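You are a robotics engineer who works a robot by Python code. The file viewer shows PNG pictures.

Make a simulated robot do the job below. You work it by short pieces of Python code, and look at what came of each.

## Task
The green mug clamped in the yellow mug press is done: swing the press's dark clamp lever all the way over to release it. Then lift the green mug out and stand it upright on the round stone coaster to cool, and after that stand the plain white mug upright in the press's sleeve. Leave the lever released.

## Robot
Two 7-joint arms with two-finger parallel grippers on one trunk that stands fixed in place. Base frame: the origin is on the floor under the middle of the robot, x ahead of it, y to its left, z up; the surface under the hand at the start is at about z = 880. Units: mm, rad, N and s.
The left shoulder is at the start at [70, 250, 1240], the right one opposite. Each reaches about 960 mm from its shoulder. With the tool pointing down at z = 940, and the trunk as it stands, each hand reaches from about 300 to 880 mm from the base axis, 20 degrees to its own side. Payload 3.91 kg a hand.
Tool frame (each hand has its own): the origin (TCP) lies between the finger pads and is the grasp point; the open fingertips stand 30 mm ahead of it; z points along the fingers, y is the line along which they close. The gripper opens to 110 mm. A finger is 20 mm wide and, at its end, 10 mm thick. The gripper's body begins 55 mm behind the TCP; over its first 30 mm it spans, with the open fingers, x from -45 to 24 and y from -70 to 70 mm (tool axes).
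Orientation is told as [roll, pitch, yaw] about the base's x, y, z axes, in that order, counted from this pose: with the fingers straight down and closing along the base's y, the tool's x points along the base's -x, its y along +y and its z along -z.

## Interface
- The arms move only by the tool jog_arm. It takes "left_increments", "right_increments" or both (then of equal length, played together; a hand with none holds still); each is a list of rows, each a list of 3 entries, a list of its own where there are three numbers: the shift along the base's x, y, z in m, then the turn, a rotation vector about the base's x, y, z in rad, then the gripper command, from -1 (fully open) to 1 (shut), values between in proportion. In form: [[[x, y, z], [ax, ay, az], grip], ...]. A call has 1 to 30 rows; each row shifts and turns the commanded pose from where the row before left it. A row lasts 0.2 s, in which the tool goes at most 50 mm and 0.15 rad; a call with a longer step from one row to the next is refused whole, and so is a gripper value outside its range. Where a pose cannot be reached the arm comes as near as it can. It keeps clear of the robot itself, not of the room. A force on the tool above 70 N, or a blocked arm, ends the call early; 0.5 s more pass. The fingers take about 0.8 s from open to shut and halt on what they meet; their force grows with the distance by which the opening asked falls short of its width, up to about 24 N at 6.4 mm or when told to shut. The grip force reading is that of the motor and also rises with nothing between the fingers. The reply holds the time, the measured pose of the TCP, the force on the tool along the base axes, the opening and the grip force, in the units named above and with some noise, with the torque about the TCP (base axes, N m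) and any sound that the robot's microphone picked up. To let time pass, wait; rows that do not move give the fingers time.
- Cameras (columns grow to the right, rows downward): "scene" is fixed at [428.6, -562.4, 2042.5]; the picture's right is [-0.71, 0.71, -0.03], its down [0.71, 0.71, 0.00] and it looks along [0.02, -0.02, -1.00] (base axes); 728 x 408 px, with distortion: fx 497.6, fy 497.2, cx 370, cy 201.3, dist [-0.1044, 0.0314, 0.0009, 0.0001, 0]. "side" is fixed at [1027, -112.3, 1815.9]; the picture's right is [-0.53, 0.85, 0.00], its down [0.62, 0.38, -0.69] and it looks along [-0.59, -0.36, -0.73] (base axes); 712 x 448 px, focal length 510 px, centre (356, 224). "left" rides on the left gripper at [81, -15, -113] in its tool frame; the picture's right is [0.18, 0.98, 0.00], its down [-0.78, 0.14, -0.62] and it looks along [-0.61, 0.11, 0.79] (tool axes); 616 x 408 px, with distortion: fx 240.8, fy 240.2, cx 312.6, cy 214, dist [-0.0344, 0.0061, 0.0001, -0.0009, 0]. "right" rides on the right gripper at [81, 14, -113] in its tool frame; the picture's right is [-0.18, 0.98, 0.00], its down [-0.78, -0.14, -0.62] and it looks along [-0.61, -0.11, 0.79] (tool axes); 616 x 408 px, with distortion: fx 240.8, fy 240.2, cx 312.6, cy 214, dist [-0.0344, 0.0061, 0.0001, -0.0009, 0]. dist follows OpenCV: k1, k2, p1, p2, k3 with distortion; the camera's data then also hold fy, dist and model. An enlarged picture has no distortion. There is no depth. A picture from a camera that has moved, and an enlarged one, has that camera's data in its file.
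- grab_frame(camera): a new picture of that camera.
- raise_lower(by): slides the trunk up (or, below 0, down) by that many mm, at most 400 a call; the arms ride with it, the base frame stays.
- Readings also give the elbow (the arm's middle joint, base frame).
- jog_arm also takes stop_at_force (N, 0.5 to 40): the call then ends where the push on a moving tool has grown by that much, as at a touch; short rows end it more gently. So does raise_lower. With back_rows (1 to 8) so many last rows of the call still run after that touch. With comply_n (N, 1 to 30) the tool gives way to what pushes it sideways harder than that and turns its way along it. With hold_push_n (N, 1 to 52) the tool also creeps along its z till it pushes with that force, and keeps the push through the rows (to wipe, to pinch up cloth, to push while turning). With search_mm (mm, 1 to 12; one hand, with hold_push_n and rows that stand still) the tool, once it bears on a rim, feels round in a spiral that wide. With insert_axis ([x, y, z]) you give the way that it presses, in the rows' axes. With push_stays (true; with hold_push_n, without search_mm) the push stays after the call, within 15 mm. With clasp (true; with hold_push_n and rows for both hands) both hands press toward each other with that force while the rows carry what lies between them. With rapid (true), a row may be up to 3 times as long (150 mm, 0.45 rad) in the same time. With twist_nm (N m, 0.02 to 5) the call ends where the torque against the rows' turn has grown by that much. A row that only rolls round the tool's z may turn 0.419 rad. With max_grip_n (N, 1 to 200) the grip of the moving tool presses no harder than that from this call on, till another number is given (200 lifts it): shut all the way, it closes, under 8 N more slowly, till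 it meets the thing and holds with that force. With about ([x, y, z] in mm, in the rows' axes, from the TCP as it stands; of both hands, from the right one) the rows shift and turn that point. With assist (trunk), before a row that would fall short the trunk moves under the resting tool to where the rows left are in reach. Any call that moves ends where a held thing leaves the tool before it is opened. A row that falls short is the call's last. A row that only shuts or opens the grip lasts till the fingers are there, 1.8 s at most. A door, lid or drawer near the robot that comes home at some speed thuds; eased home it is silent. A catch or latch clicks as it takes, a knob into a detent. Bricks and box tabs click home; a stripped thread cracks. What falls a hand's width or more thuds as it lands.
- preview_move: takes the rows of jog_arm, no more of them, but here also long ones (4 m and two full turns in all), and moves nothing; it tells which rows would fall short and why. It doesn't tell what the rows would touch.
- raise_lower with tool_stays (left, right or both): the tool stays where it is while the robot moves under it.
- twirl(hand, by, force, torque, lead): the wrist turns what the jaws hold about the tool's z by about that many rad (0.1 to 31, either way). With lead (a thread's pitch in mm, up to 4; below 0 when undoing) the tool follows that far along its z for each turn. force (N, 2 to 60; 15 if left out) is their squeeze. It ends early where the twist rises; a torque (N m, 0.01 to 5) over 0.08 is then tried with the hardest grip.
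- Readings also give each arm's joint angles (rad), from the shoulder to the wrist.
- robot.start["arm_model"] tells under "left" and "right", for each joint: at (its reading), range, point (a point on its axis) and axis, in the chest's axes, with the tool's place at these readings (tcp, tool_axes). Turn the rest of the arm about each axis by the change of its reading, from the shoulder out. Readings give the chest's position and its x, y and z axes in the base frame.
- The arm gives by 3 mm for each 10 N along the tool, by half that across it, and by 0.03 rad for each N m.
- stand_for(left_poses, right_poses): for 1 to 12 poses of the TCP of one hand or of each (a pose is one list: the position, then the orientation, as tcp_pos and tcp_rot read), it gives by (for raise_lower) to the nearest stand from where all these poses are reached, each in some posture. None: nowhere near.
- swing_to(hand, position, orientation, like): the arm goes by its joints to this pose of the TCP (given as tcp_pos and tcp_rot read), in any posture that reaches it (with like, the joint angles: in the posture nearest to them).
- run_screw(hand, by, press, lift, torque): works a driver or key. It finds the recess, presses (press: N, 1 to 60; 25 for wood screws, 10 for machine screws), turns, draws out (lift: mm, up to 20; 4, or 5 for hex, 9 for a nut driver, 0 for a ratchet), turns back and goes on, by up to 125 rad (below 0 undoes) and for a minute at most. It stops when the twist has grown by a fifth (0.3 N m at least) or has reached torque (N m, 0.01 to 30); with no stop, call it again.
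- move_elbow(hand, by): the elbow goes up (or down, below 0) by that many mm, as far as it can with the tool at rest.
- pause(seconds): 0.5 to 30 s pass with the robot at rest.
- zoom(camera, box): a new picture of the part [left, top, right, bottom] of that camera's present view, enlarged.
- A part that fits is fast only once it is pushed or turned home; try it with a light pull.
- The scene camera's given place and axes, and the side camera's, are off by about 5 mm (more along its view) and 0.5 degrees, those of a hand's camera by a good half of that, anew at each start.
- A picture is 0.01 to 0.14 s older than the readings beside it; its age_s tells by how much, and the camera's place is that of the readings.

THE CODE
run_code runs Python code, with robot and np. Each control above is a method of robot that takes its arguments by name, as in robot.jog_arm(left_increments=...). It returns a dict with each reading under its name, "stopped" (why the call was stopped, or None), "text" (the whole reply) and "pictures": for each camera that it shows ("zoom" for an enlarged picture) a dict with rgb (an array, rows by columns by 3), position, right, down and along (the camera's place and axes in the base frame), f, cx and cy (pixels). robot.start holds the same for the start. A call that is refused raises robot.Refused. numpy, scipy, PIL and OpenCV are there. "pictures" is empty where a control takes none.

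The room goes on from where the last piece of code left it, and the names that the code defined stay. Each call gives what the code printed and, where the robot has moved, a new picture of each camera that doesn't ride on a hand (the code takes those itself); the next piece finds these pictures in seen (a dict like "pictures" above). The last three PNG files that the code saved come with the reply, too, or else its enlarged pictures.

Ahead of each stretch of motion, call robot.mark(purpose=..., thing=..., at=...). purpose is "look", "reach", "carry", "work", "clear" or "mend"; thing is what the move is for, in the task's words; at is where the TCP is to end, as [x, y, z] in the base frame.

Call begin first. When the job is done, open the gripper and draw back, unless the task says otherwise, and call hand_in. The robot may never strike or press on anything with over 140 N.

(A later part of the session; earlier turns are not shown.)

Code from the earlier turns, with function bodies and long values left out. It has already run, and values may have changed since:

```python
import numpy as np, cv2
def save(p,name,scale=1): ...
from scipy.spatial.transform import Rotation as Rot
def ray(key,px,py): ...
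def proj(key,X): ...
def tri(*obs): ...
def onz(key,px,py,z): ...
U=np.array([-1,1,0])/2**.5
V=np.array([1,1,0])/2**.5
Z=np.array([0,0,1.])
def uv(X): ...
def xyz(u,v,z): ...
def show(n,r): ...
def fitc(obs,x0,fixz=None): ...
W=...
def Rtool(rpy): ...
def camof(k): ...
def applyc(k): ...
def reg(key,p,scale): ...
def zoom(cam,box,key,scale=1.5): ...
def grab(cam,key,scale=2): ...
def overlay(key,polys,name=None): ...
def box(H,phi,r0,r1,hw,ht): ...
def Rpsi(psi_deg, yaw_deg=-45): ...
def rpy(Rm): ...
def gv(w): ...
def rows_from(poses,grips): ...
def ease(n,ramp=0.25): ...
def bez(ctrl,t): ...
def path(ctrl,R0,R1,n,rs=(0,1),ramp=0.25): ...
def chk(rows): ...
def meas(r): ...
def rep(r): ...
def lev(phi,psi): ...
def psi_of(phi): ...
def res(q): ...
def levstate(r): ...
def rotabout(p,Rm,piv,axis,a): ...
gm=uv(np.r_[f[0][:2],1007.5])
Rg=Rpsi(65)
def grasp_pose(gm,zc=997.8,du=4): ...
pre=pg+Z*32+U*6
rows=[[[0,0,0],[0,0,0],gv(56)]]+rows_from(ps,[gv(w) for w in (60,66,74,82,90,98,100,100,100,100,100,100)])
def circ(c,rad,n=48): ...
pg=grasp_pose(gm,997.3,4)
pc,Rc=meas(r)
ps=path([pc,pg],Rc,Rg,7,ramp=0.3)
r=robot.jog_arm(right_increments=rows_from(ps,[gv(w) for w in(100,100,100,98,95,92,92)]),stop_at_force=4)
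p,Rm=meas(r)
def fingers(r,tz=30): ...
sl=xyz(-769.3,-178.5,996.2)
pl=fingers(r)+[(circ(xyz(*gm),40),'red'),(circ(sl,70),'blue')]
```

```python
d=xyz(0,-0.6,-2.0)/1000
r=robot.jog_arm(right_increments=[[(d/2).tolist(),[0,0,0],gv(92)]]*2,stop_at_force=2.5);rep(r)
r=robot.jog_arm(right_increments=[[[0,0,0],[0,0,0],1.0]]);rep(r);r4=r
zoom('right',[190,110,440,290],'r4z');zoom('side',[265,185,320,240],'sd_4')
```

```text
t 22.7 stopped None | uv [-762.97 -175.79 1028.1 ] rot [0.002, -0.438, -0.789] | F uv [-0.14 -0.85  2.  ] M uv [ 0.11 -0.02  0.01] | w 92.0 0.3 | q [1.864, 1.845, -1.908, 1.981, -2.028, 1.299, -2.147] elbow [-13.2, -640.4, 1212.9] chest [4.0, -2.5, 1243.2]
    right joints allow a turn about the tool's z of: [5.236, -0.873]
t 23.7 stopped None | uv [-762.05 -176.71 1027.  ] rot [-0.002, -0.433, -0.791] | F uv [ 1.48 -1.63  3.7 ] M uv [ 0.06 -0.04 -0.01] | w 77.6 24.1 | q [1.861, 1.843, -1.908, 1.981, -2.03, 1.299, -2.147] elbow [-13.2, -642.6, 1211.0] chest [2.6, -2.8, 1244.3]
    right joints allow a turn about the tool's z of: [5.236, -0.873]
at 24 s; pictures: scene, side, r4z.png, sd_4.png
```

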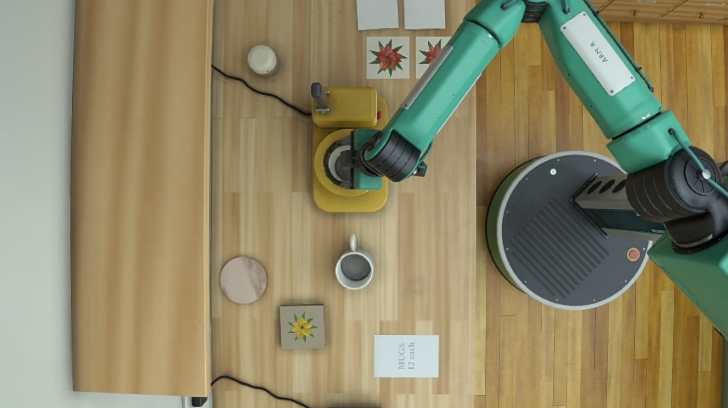

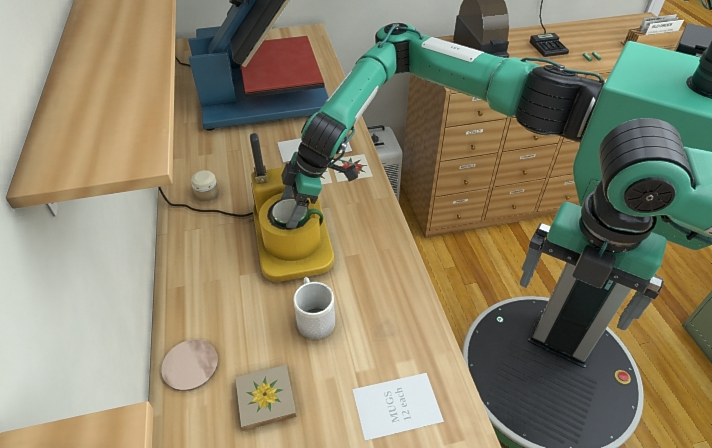

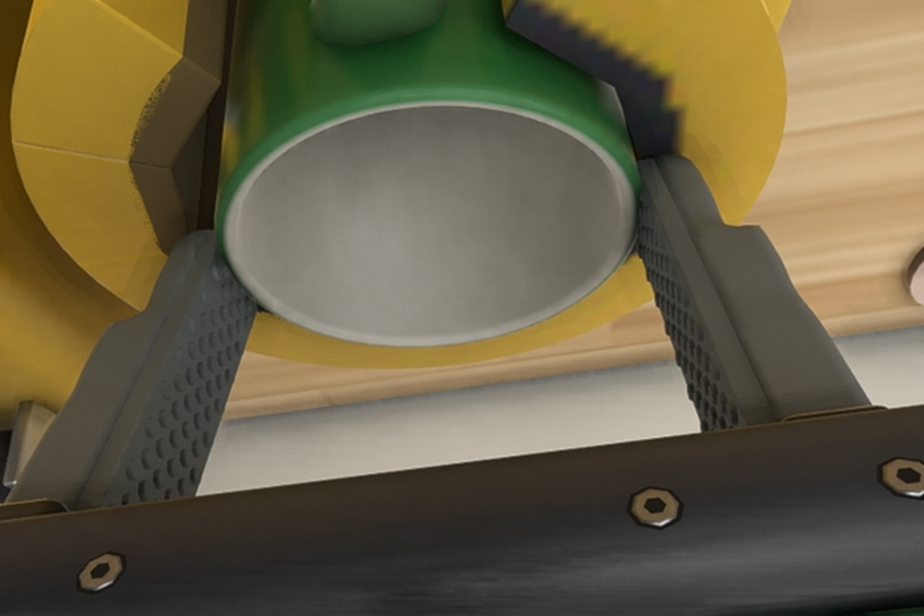

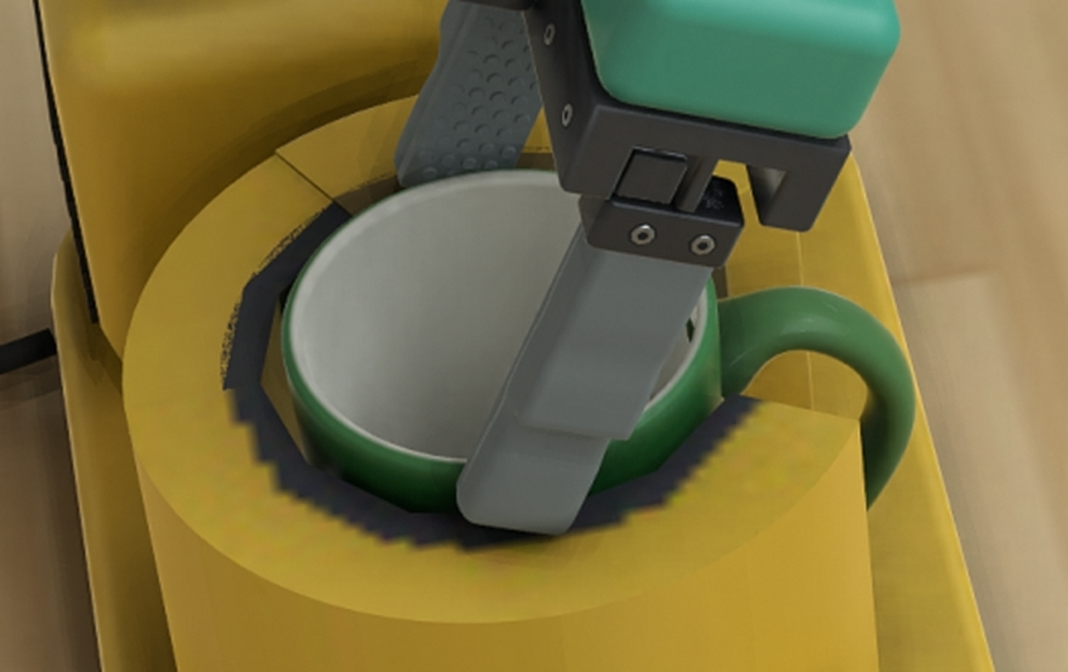

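```python
pc,Rc=meas(r)
mug_in_tool=Rc.T@(xyz(*gm)-pc);print(mug_in_tool)
co=np.array([779.3,-658.7,887.5])
robot.mark(purpose='carry',thing='green mug',at=[771,-652,1002])
ps=path([pc,pc+Z*20-V*1.0,pc+Z*60-V*1.0],Rc,Rc,12,ramp=0.12)
r=robot.jog_arm(right_increments=rows_from(ps,1.0),stop_at_force=14);rep(r)
zoom('right',[190,110,440,290],'r5z');zoom('side',[235,150,355,260],'sd_5')
```

```text
[ 1.49  0.22 20.8 ]
t 26.7 stopped None | uv [-762.83 -177.06 1085.8 ] rot [0.0, -0.433, -0.791] | F uv [-0.21 -0.21 -3.  ] M uv [ 0.01  0.03 -0.03] | w 77.6 24.6 | q [1.874, 1.838, -1.745, 1.984, -1.948, 1.45, -2.204] elbow [-13.9, -643.9, 1211.0] chest [3.8, -2.7, 1239.3]
    right joints allow a turn about the tool's z of: [5.236, -0.698]
at 27 s; pictures: scene, side, r5z.png, sd_5.png
```

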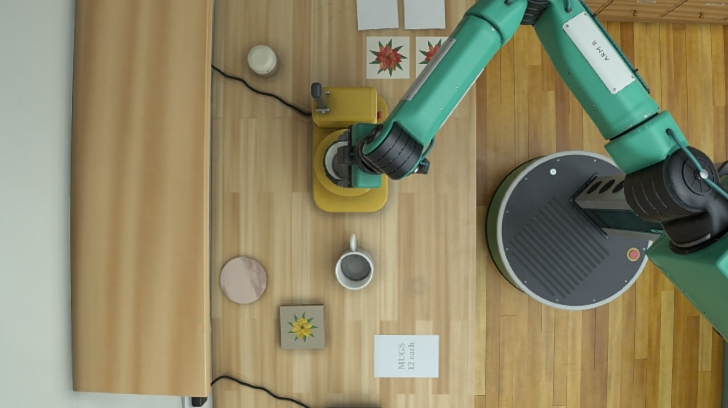

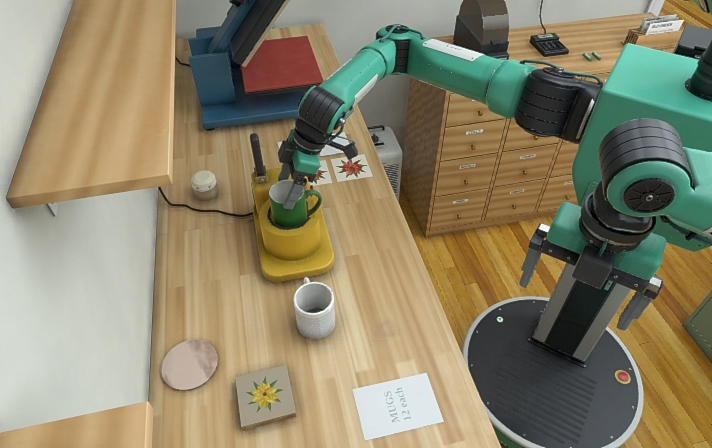

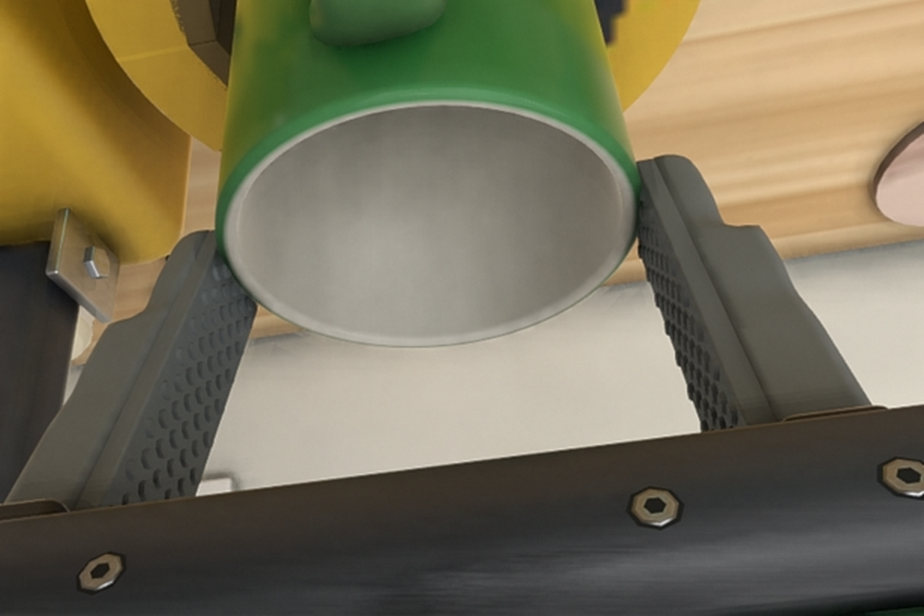

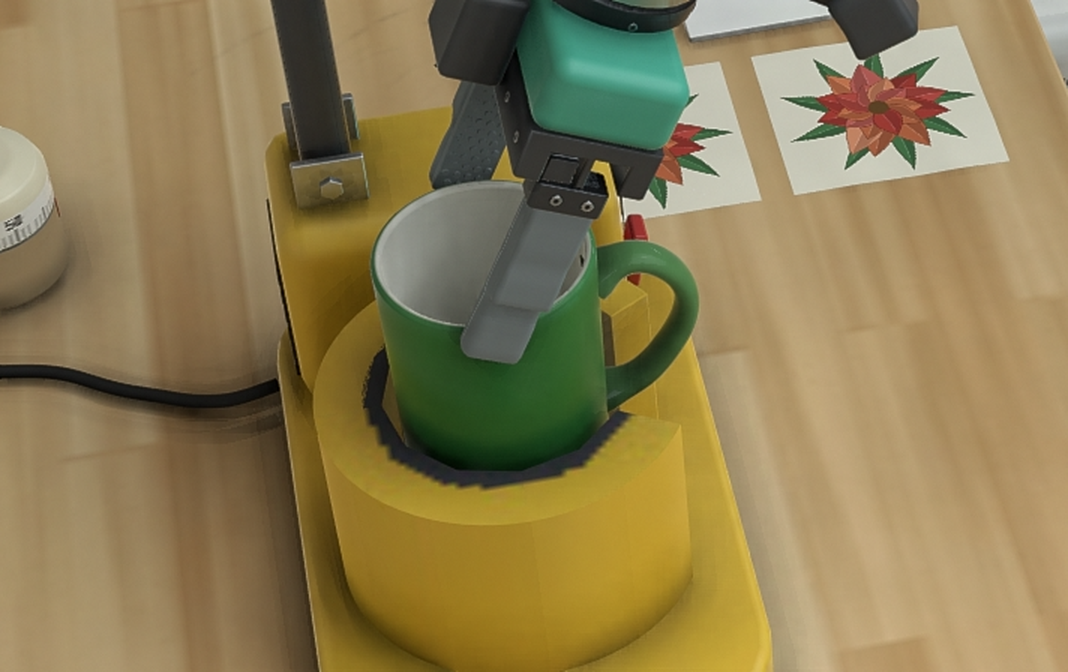

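```python
pc,Rc=meas(r)
Rpl=Rot.from_euler('z',10,degrees=True).as_matrix()@Rc
ppl=co+Z*95-Rpl@mug_in_tool
hov=ppl+Z*22
print(ppl,uv(ppl))
def spline(wps,R0,R1,n,rs=(0,1),ramp=0.25,sm=40):
    # rounded polyline
    wps=np.array(wps,float);L=np.r_[0,np.cumsum(np.linalg.norm(np.diff(wps,axis=0),axis=1))]
    ss=np.arange(-sm*2,L[-1]+sm*2,1.0)
    d0=(wps[1]-wps[0])/L[1];d1=(wps[-1]-wps[-2])/(L[-1]-L[-2])
    ext=np.vstack([wps[0]-d0*sm*2,wps,wps[-1]+d1*sm*2]);Le=np.r_[-sm*2,L,L[-1]+sm*2]
    Q=np.stack([np.interp(ss,Le,ext[:,j]) for j in range(3)],1)
    k=np.hanning(2*sm+1);k/=k.sum();Q=np.stack([np.convolve(Q[:,j],k,'same') for j in range(3)],1)
    Q=Q[(ss>=0)&(ss<=L[-1])];Q[0]=wps[0];Q[-1]=wps[-1]
    La=np.r_[0,np.cumsum(np.linalg.norm(np.diff(Q,axis=0),axis=1))]
    rv=Rot.from_matrix(R1@R0.T).as_rotvec();out=[]
    for e in ease(n,ramp):
        p=np.array([np.interp(e*La[-1],La,Q[:,j]) for j in range(3)]);kk=np.clip((e-rs[0])/(rs[1]-rs[0]),0,1)
        out.append((p,Rot.from_rotvec(rv*kk).as_matrix()@R0))
    return out
dirh=(hov-pc)*[1,1,0];dirh/=np.linalg.norm(dirh)
ps=spline([pc,pc+Z*62,pc+Z*58+dirh*130,hov+Z*35-dirh*8,hov],Rc,Rpl,26,rs=(0.15,0.9),sm=34)
for p,Rm in ps:
    m=p+Rm@mug_in_tool;print(uv(m-Z*97),round(np.hypot(*(m-sl)[:2])), uv(p-190*Rm[:,2]))
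rows=rows_from(ps,1.0);print(chk(rows))
print(robot.preview_move(right_increments=rows+[[[0,0,-0.03],[0,0,0],1.0]])['text'])
c,d=ray('sd0',54,215);print('bracket',uv(c+d*(-1093-c@U)/(d@U)))
```

```text
[ 773.15 -654.62 1002.  ] [-1009.59    83.82  1002.  ]
[-770.2  -176.88  969.3 ] 2 [-683.1  -176.61 1258.27]
[-770.2  -176.88  971.08] 2 [-683.1  -176.61 1260.05]
[-770.2  -176.88  976.43] 2 [-683.1  -176.61 1265.4 ]
[-770.2  -176.88  985.35] 2 [-683.1  -176.61 1274.32]
[-770.2  -176.88  997.83] 2 [-683.1  -176.61 1286.8 ]
[-770.48 -176.59 1013.87] 2 [-683.38 -176.32 1302.84]
[-777.38 -169.29 1029.17] 12 [-690.28 -169.03 1318.14]
[-793.22 -152.47 1030.27] 35 [-706.13 -153.07 1319.23]
[-809.14 -135.54 1029.56] 59 [-722.06 -137.18 1318.52]
[-825.06 -118.62 1028.84] 82 [-738.01 -121.3  1317.81]
[-840.98 -101.7  1028.13] 105 [-753.96 -105.41 1317.09]
[-856.85  -84.83 1026.29] 128 [-769.88  -89.58 1315.26]
[-872.18  -68.53 1020.16] 151 [-785.27  -74.32 1309.12]
[-887.06  -52.7  1011.92] 172 [-800.23  -59.52 1300.88]
[-901.92  -36.88 1003.61] 194 [-815.18  -44.74 1292.58]
[-916.79  -21.07  995.31] 216 [-830.14  -29.96 1284.28]
[-931.65   -5.26  987.01] 237 [-845.12  -15.18 1275.97]
[-946.51   10.56  978.71] 259 [-860.1    -0.39 1267.67]
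[-961.37   26.37  970.4 ] 281 [-875.1    14.39 1259.37]
[-976.23   42.18  962.1 ] 303 [-890.11   29.18 1251.07]
[-991.09   57.99  953.8 ] 324 [-905.13   43.96 1242.76]
[-1003.39    71.08   945.88] 342 [-917.57   56.22 1234.85]
[-1011.12    79.26   934.7 ] 353 [-925.3    64.39 1223.66]
[-1014.25    82.56   923.11] 358 [-928.43   67.7  1212.07]
[-1015.73    84.12   914.45] 360 [-929.9    69.26 1203.42]
[-1016.55    84.99   909.24] 361 [-930.72   70.12 1198.2 ]
[-1016.82    85.28   907.5 ] 362 [-931.     70.41 1196.46]
(26, np.float64(23.2), np.float64(0.012))
every row is in reach
bracket [-1093.      86.89  1326.32]
at 27 s; pictures: scene, side
```

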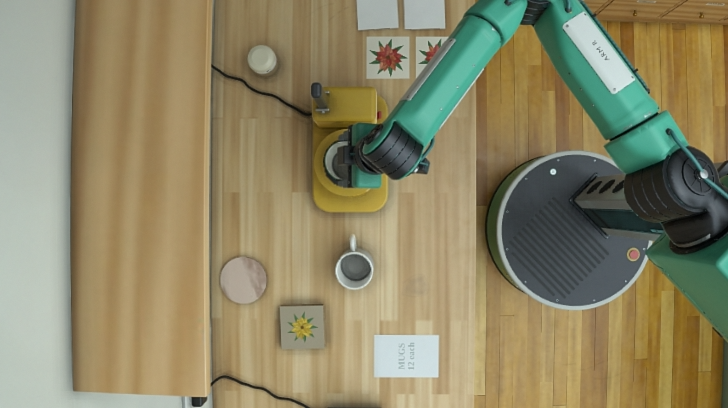

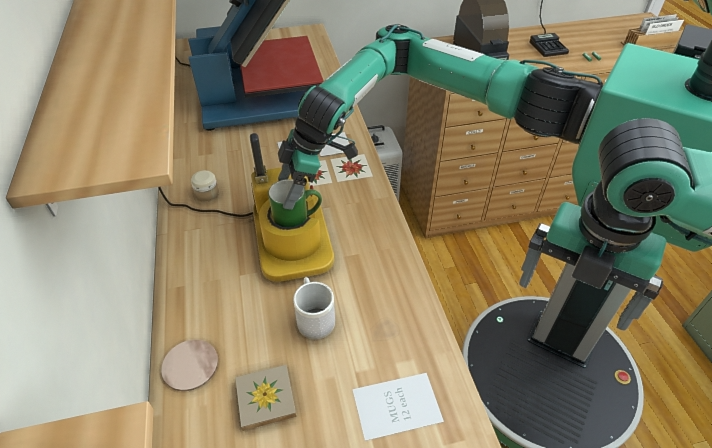

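```python
robot.mark(purpose='carry',thing='green mug',at=ppl.tolist())
r=robot.jog_arm(right_increments=rows);rep(r);print(uv(hov))
p,Rm=meas(r);m=p+Rm@mug_in_tool;print(m)
zoom('right',[190,110,440,290],'r6z');zoom('side',[120,260,280,400],'sd_6');zoom('scene',[195,230,320,330],'sc_6')
pl=[(circ(m,40),'red'),(circ(m-Z*95,40),'red'),(circ(co,54.4),'cyan')]
overlay('sd_6',pl);overlay('sc_6',pl);overlay('r6z',pl)
```

```text
t 33.1 stopped None | uv [-1006.99    82.38  1024.1 ] rot [0.004, -0.433, -0.619] | F uv [-1.2   0.35 -2.5 ] M uv [-0.05  0.04  0.03] | w 77.8 23.6 | q [1.604, 0.897, -1.77, 0.808, -1.674, 1.086, -2.548] elbow [335.3, -551.2, 1240.0] chest [5.4, -3.2, 1235.0]
    right joints allow a turn about the tool's z of: [5.585, -0.349]
[-1009.59    83.82  1024.  ]
[ 776.48 -657.83 1004.6 ]
at 33 s; pictures: scene, side, sd_6_o.png, sc_6_o.png, r6z_o.png
```

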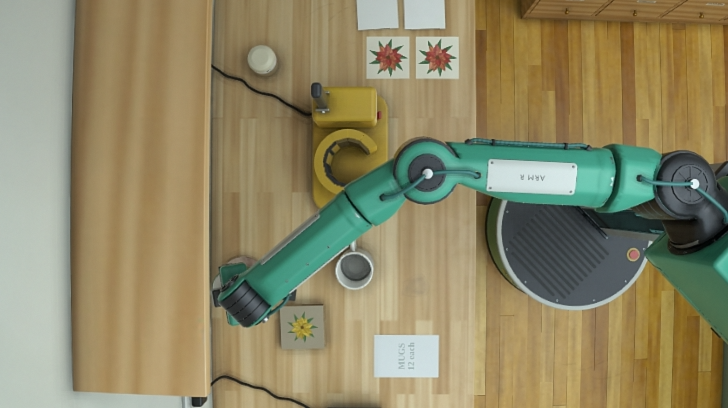

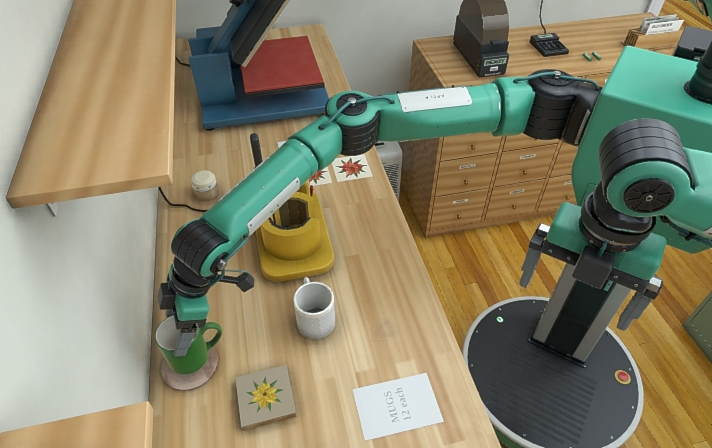

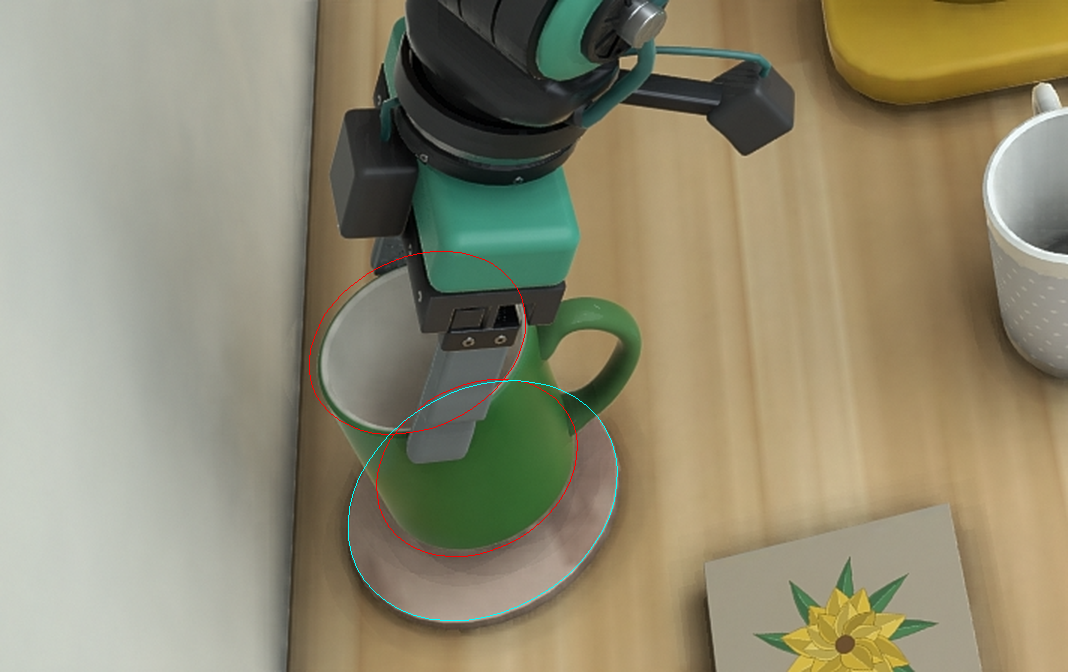

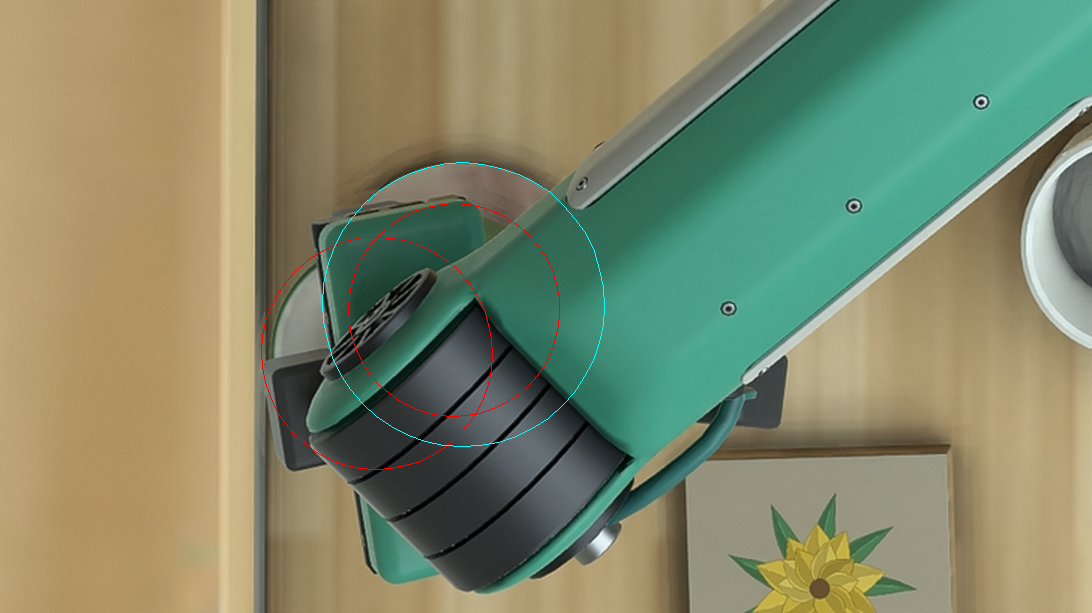

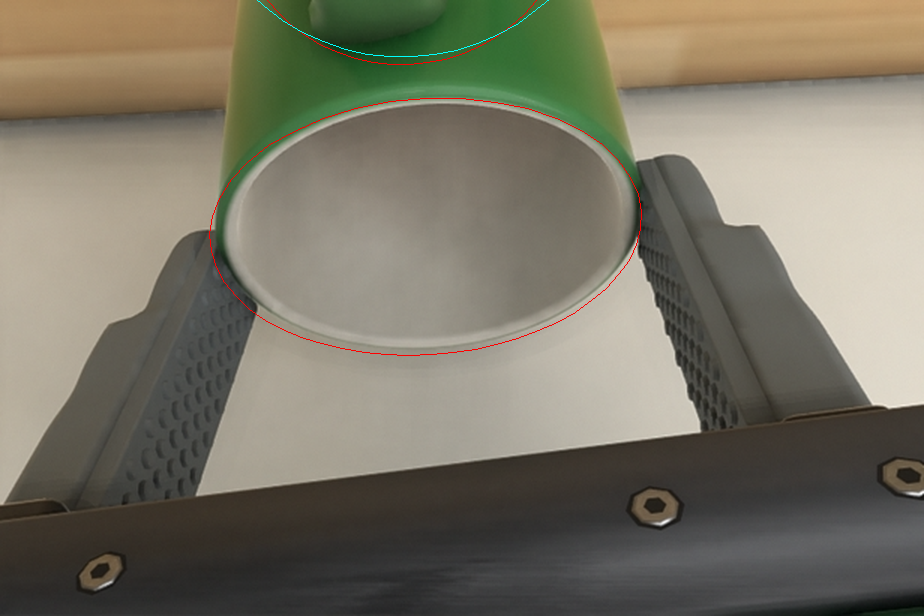

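```python
d=xyz(-4,1,0)
rows=[[((d/3-Z*5)/1000).tolist(),[0,0,0],1.0]]*3+[[[0,0,-0.003],[0,0,0],1.0]]+[[[0,0,-0.002],[0,0,0],1.0]]*8
r=robot.jog_arm(right_increments=rows,stop_at_force=3.5);rep(r)
p,Rm=meas(r);m=p+Rm@mug_in_tool;print(m)
zoom('right',[190,110,440,290],'r7z');zoom('side',[130,300,260,400],'sd_7')
```

```text
t 35.2 stopped stopped in row 8 (right hand): the force on the tool changed by as much as was asked; the commanded pose now lies on the row's line, as far along as the tool got | uv [-1012.36    84.07  1004.1 ] rot [0.004, -0.433, -0.619] | F uv [-0.    0.14 -2.8 ] M uv [-0.   -0.03  0.01] | w 77.8 24.1 | q [1.564, 0.871, -1.761, 0.757, -1.662, 1.052, -2.569] elbow [342.1, -544.5, 1230.2] chest [5.7, -3.0, 1235.0]
    right joints allow a turn about the tool's z of: [5.585, -0.349]
    stopped in row 8 (right hand): the force on the tool changed by as much as was asked; the commanded pose now lies on the row's line, as far along as the tool got
[ 781.48 -660.43  984.6 ]
at 35 s; pictures: scene, side, r7z.png, sd_7.png
```

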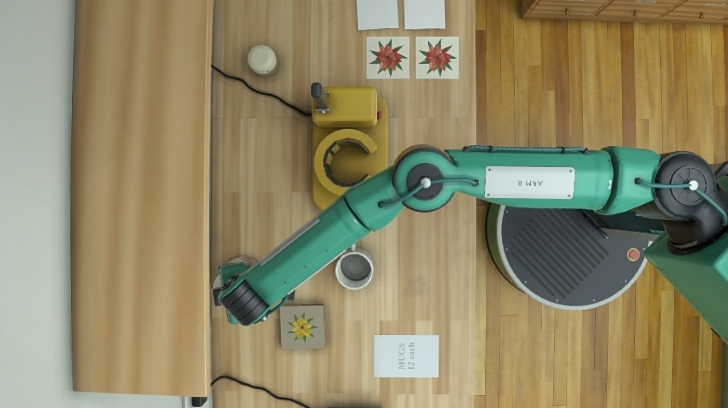

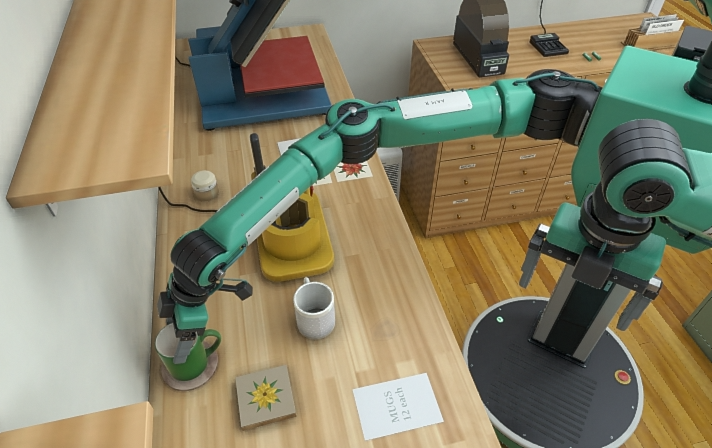

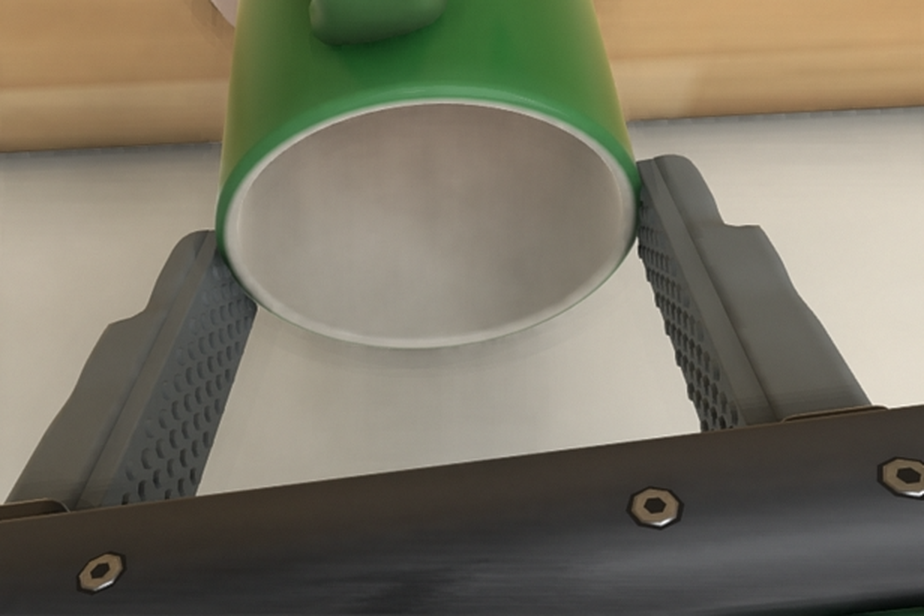

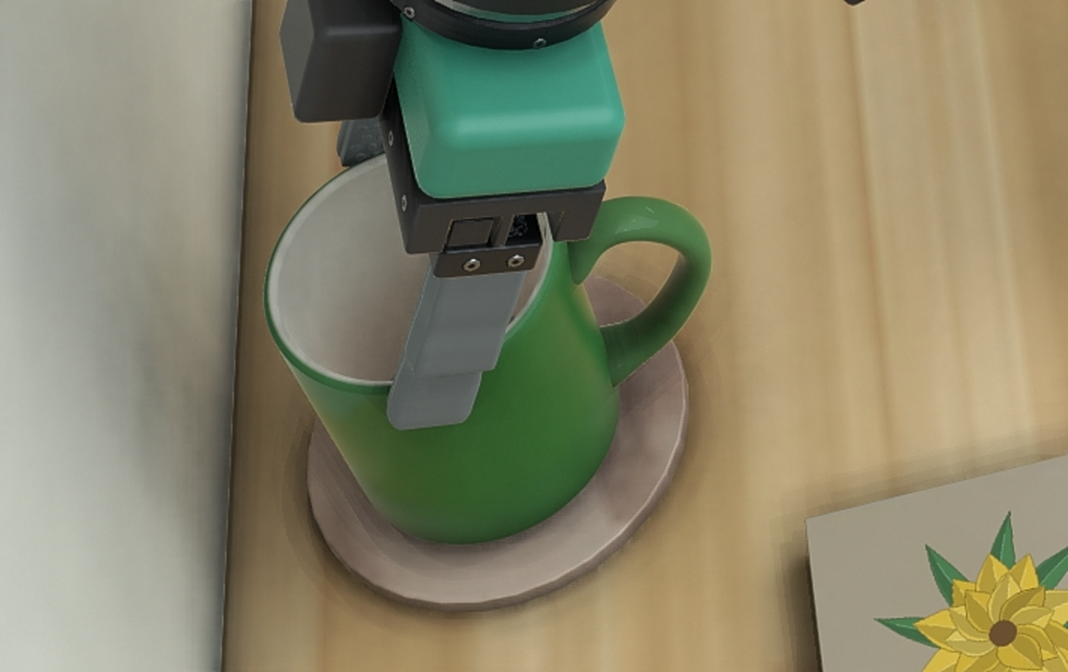

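```python
r=robot.jog_arm(right_increments=[[[0,0,-0.0012],[0,0,0],1.0]]);rep(r)
zoom('scene',[325,225,385,300],'sc_w2');zoom('side',[275,268,355,345],'sd_w2')
```

```text
t 35.4 stopped None | uv [-1012.22    83.65  1004.1 ] rot [0.004, -0.433, -0.619] | F uv [-1.7  -0.85 -0.3 ] M uv [ 0.08 -0.1   0.04] | w 77.8 24.5 | q [1.564, 0.873, -1.761, 0.759, -1.663, 1.052, -2.569] elbow [344.0, -544.3, 1226.7] chest [5.4, -3.1, 1235.0]
    right joints allow a turn about the tool's z of: [5.585, -0.349]
at 35 s; pictures: scene, side, sc_w2.png, sd_w2.png
```

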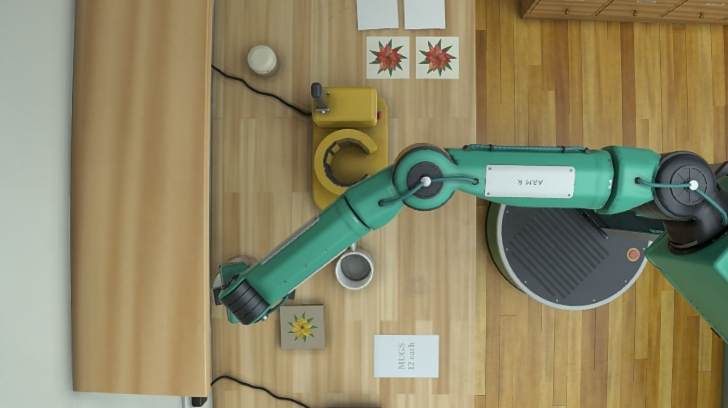

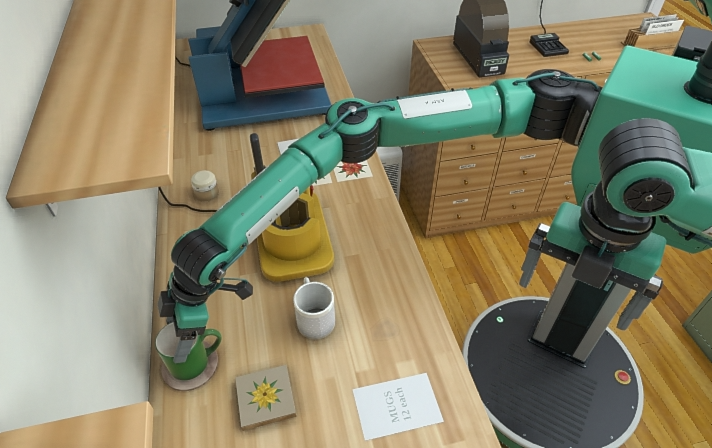

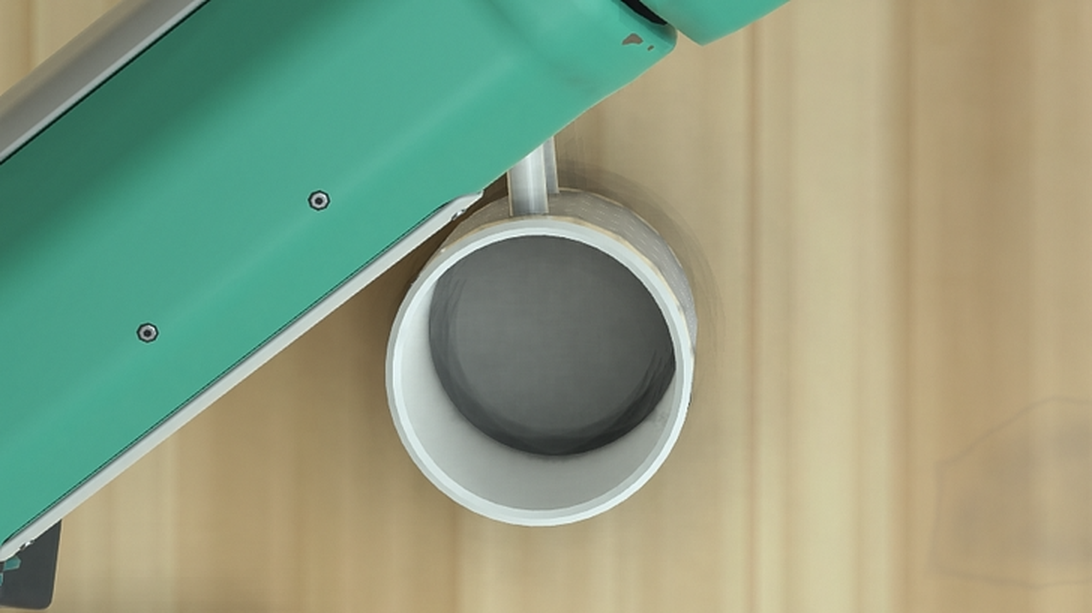

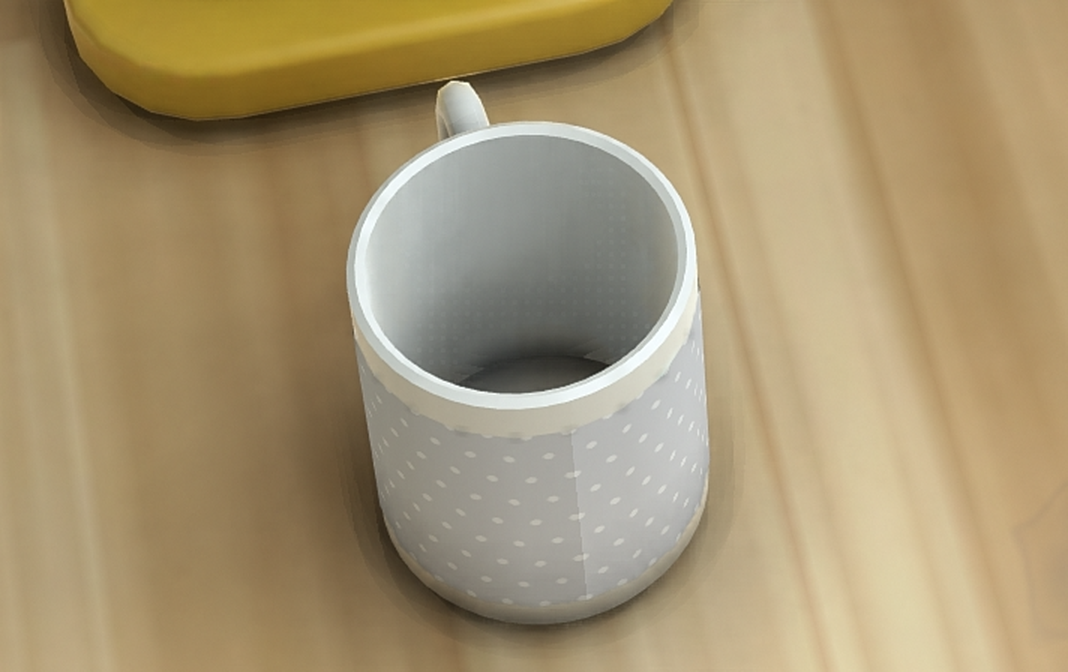

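```python
W['sc_w2']=[(386,372),(540,221),(693,372),(540,526),(431,263),(649,263),(431,481),(649,481)]
W['sd_w2']=[(347,275),(530,122),(696,260),(520,409),(400,168),(645,160),(398,372),(648,362)]
f=fitc(W,[570,-500,976,40]);wm=f[0][:3].copy();print(f,uv(wm))
show('handle top',tri(('sc_w',867,118),('sd_w',789,64),('r_w',392,103)))
hp=onz('sc_w',868,106,950);print(uv(hp),np.degrees(np.arctan2(*(hp-wm)[[1,0]])))
hp=onz('sc_w2',526,165,960);print(uv(hp),np.degrees(np.arctan2(*(hp-wm)[[1,0]])))
pl=[(circ(wm,40),'red'),(circ(wm-Z*45,40),'cyan'),(circ(wm-Z*85,40),'blue')]
overlay('sd_w2',pl);overlay('sc_w2',pl);overlay('r_w',pl)
Rw=Rpsi(90,-10);pw=np.r_[wm[:2],998.0];prew=pw+Z*30
pc,Rc=meas(r)
ps=spline([pc,pc+Z*42+U*14,prew+Z*30-U*25,prew],Rc,Rw,13,rs=(0.1,0.9),sm=30)
for p,Rm in ps: print(uv(p),uv(p+Rm@np.array([10,0,30])))
rows=rows_from(ps,gv(104));print(chk(rows))
Rs=Rpsi(90,-95);psl=np.r_[sl[:2],1027.7]
ex=rows_from([(prew,Rw),(pw,Rw),(pw+Z*140,Rw),(psl+Z*110,Rs),(psl,Rs)],0.0)
print(robot.preview_move(right_increments=rows+ex)['text'])
```

```text
(array([ 567.56, -499.92,  975.48,   39.89]), np.float64(0.357357824915604)) [-754.82   47.83  975.48]
handle top [ 517.47 -552.71  944.86] uv [-756.73  -24.92  944.86] [4.7, 4.6, 7.5]
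[-760.07  -27.5   950.  ] -131.00956034991464
[-759.53   -4.79  960.  ] -129.88563609823615
[-1012.22    83.65  1004.1 ] [-1015.67    84.35   972.67]
[-1010.74    83.65  1008.55] [-1014.18    84.35   977.13]
[-1006.28    83.65  1021.91] [-1009.72    84.35   990.49]
[-995.17   82.92 1042.16] [-997.93   83.41 1010.66]
[-965.99   78.36 1047.86] [-967.12   78.28 1016.25]
[-935.92   73.43 1049.49] [-935.45   72.68 1017.88]
[-905.85   68.5  1051.13] [-903.81   67.   1019.61]
[-875.78   63.57 1052.77] [-872.23   61.23 1021.44]
[-845.72   58.64 1054.41] [-840.72   55.38 1023.35]
[-815.65   53.7  1056.05] [-809.27   49.47 1025.37]
[-785.61   49.02 1055.79] [-777.92   43.73 1025.58]
[-766.88   47.84 1042.39] [-758.69   42.1  1012.39]
[-757.82   47.83 1031.61] [-749.63   42.09 1001.61]
[-754.82   47.83 1028.  ] [-746.63   42.09  998.  ]
(13, np.float64(30.5), np.float64(0.079))
every row is in reach
at 35 s; pictures: scene, side, sd_w2_o.png, sc_w2_o.png, r_w_o.png
```

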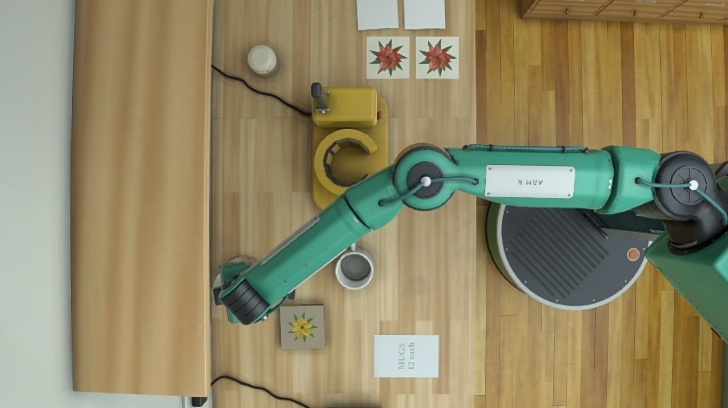

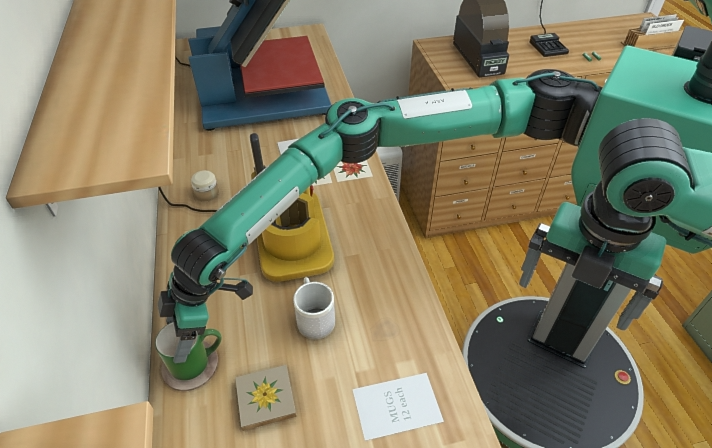

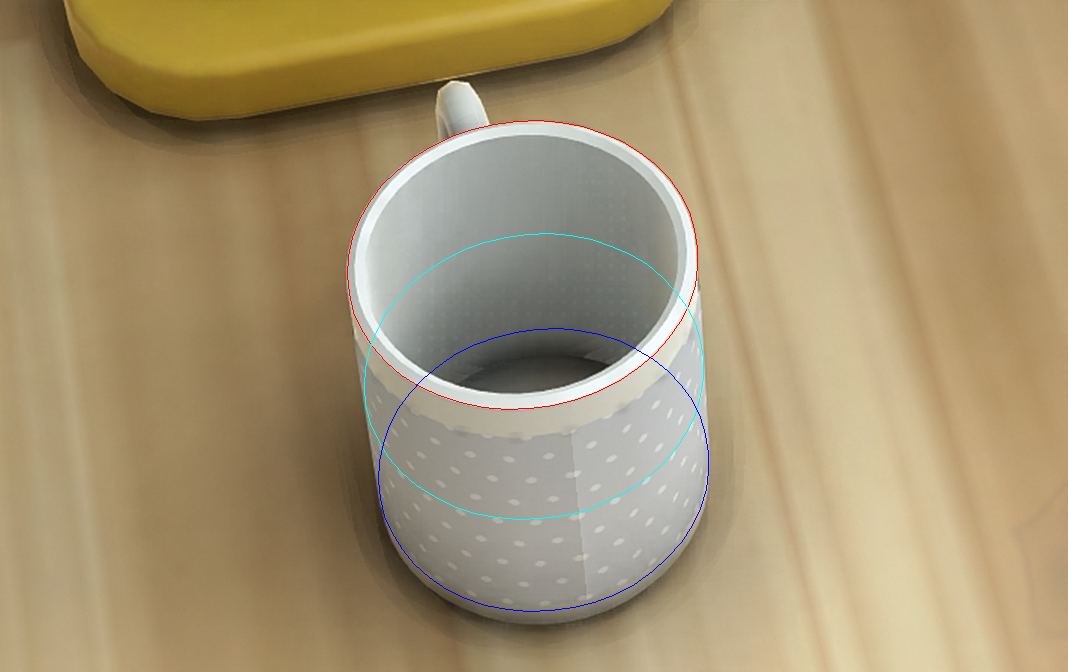

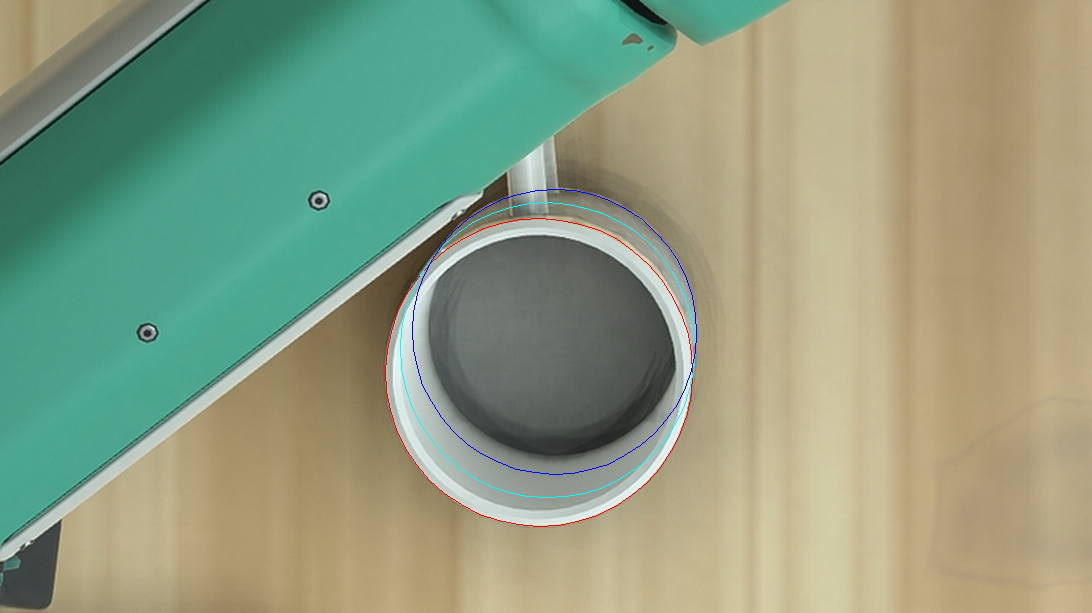

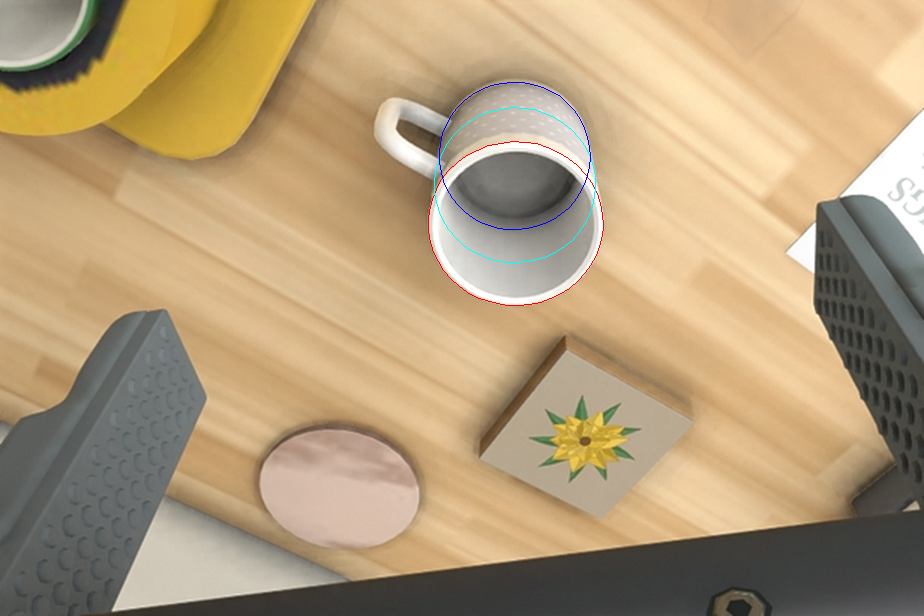

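```python
robot.mark(purpose='clear',thing='green mug',at=pc.tolist())
r=robot.jog_arm(right_increments=[[[0,0,0],[0,0,0],gv(100)]]);rep(r)
robot.mark(purpose='reach',thing='plain white mug',at=pw.tolist())
r=robot.jog_arm(right_increments=rows_from(ps,gv(100)));rep(r);print(uv(prew))
zoom('right',[190,70,440,270],'r8z');zoom('side',[140,300,240,400],'sd_8');zoom('scene',[295,110,410,220],'sc_8')
overlay('r8z',[(circ(wm,40),'red')]+fingers(r))
```

```text
t 36.2 stopped None | uv [-1012.15    84.    1003.3 ] rot [0.002, -0.434, -0.618] | F uv [-0.71 -0.42  0.7 ] M uv [ 0.01 -0.01  0.01] | w 99.9 0.0 | q [1.562, 0.869, -1.761, 0.754, -1.662, 1.051, -2.571] elbow [342.7, -544.2, 1230.0] chest [5.2, -2.8, 1235.0]
    right joints allow a turn about the tool's z of: [5.585, -0.349]
t 39.8 stopped None | uv [-756.32   47.8  1026.8 ] rot [0.005, -0.004, -0.176] | F uv [-0.07 -0.64 -0.3 ] M uv [ 0.02 -0.01 -0.01] | w 99.9 0.1 | q [1.726, 1.246, -1.799, 1.651, -1.529, 1.477, -2.571] elbow [215.0, -622.5, 1249.7] chest [3.6, -2.2, 1230.9]
    right joints allow a turn about the tool's z of: [5.585, -0.349]
[-754.82   47.83 1028.  ]
at 40 s; pictures: scene, side, sd_8.png, sc_8.png, r8z_o.png
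```

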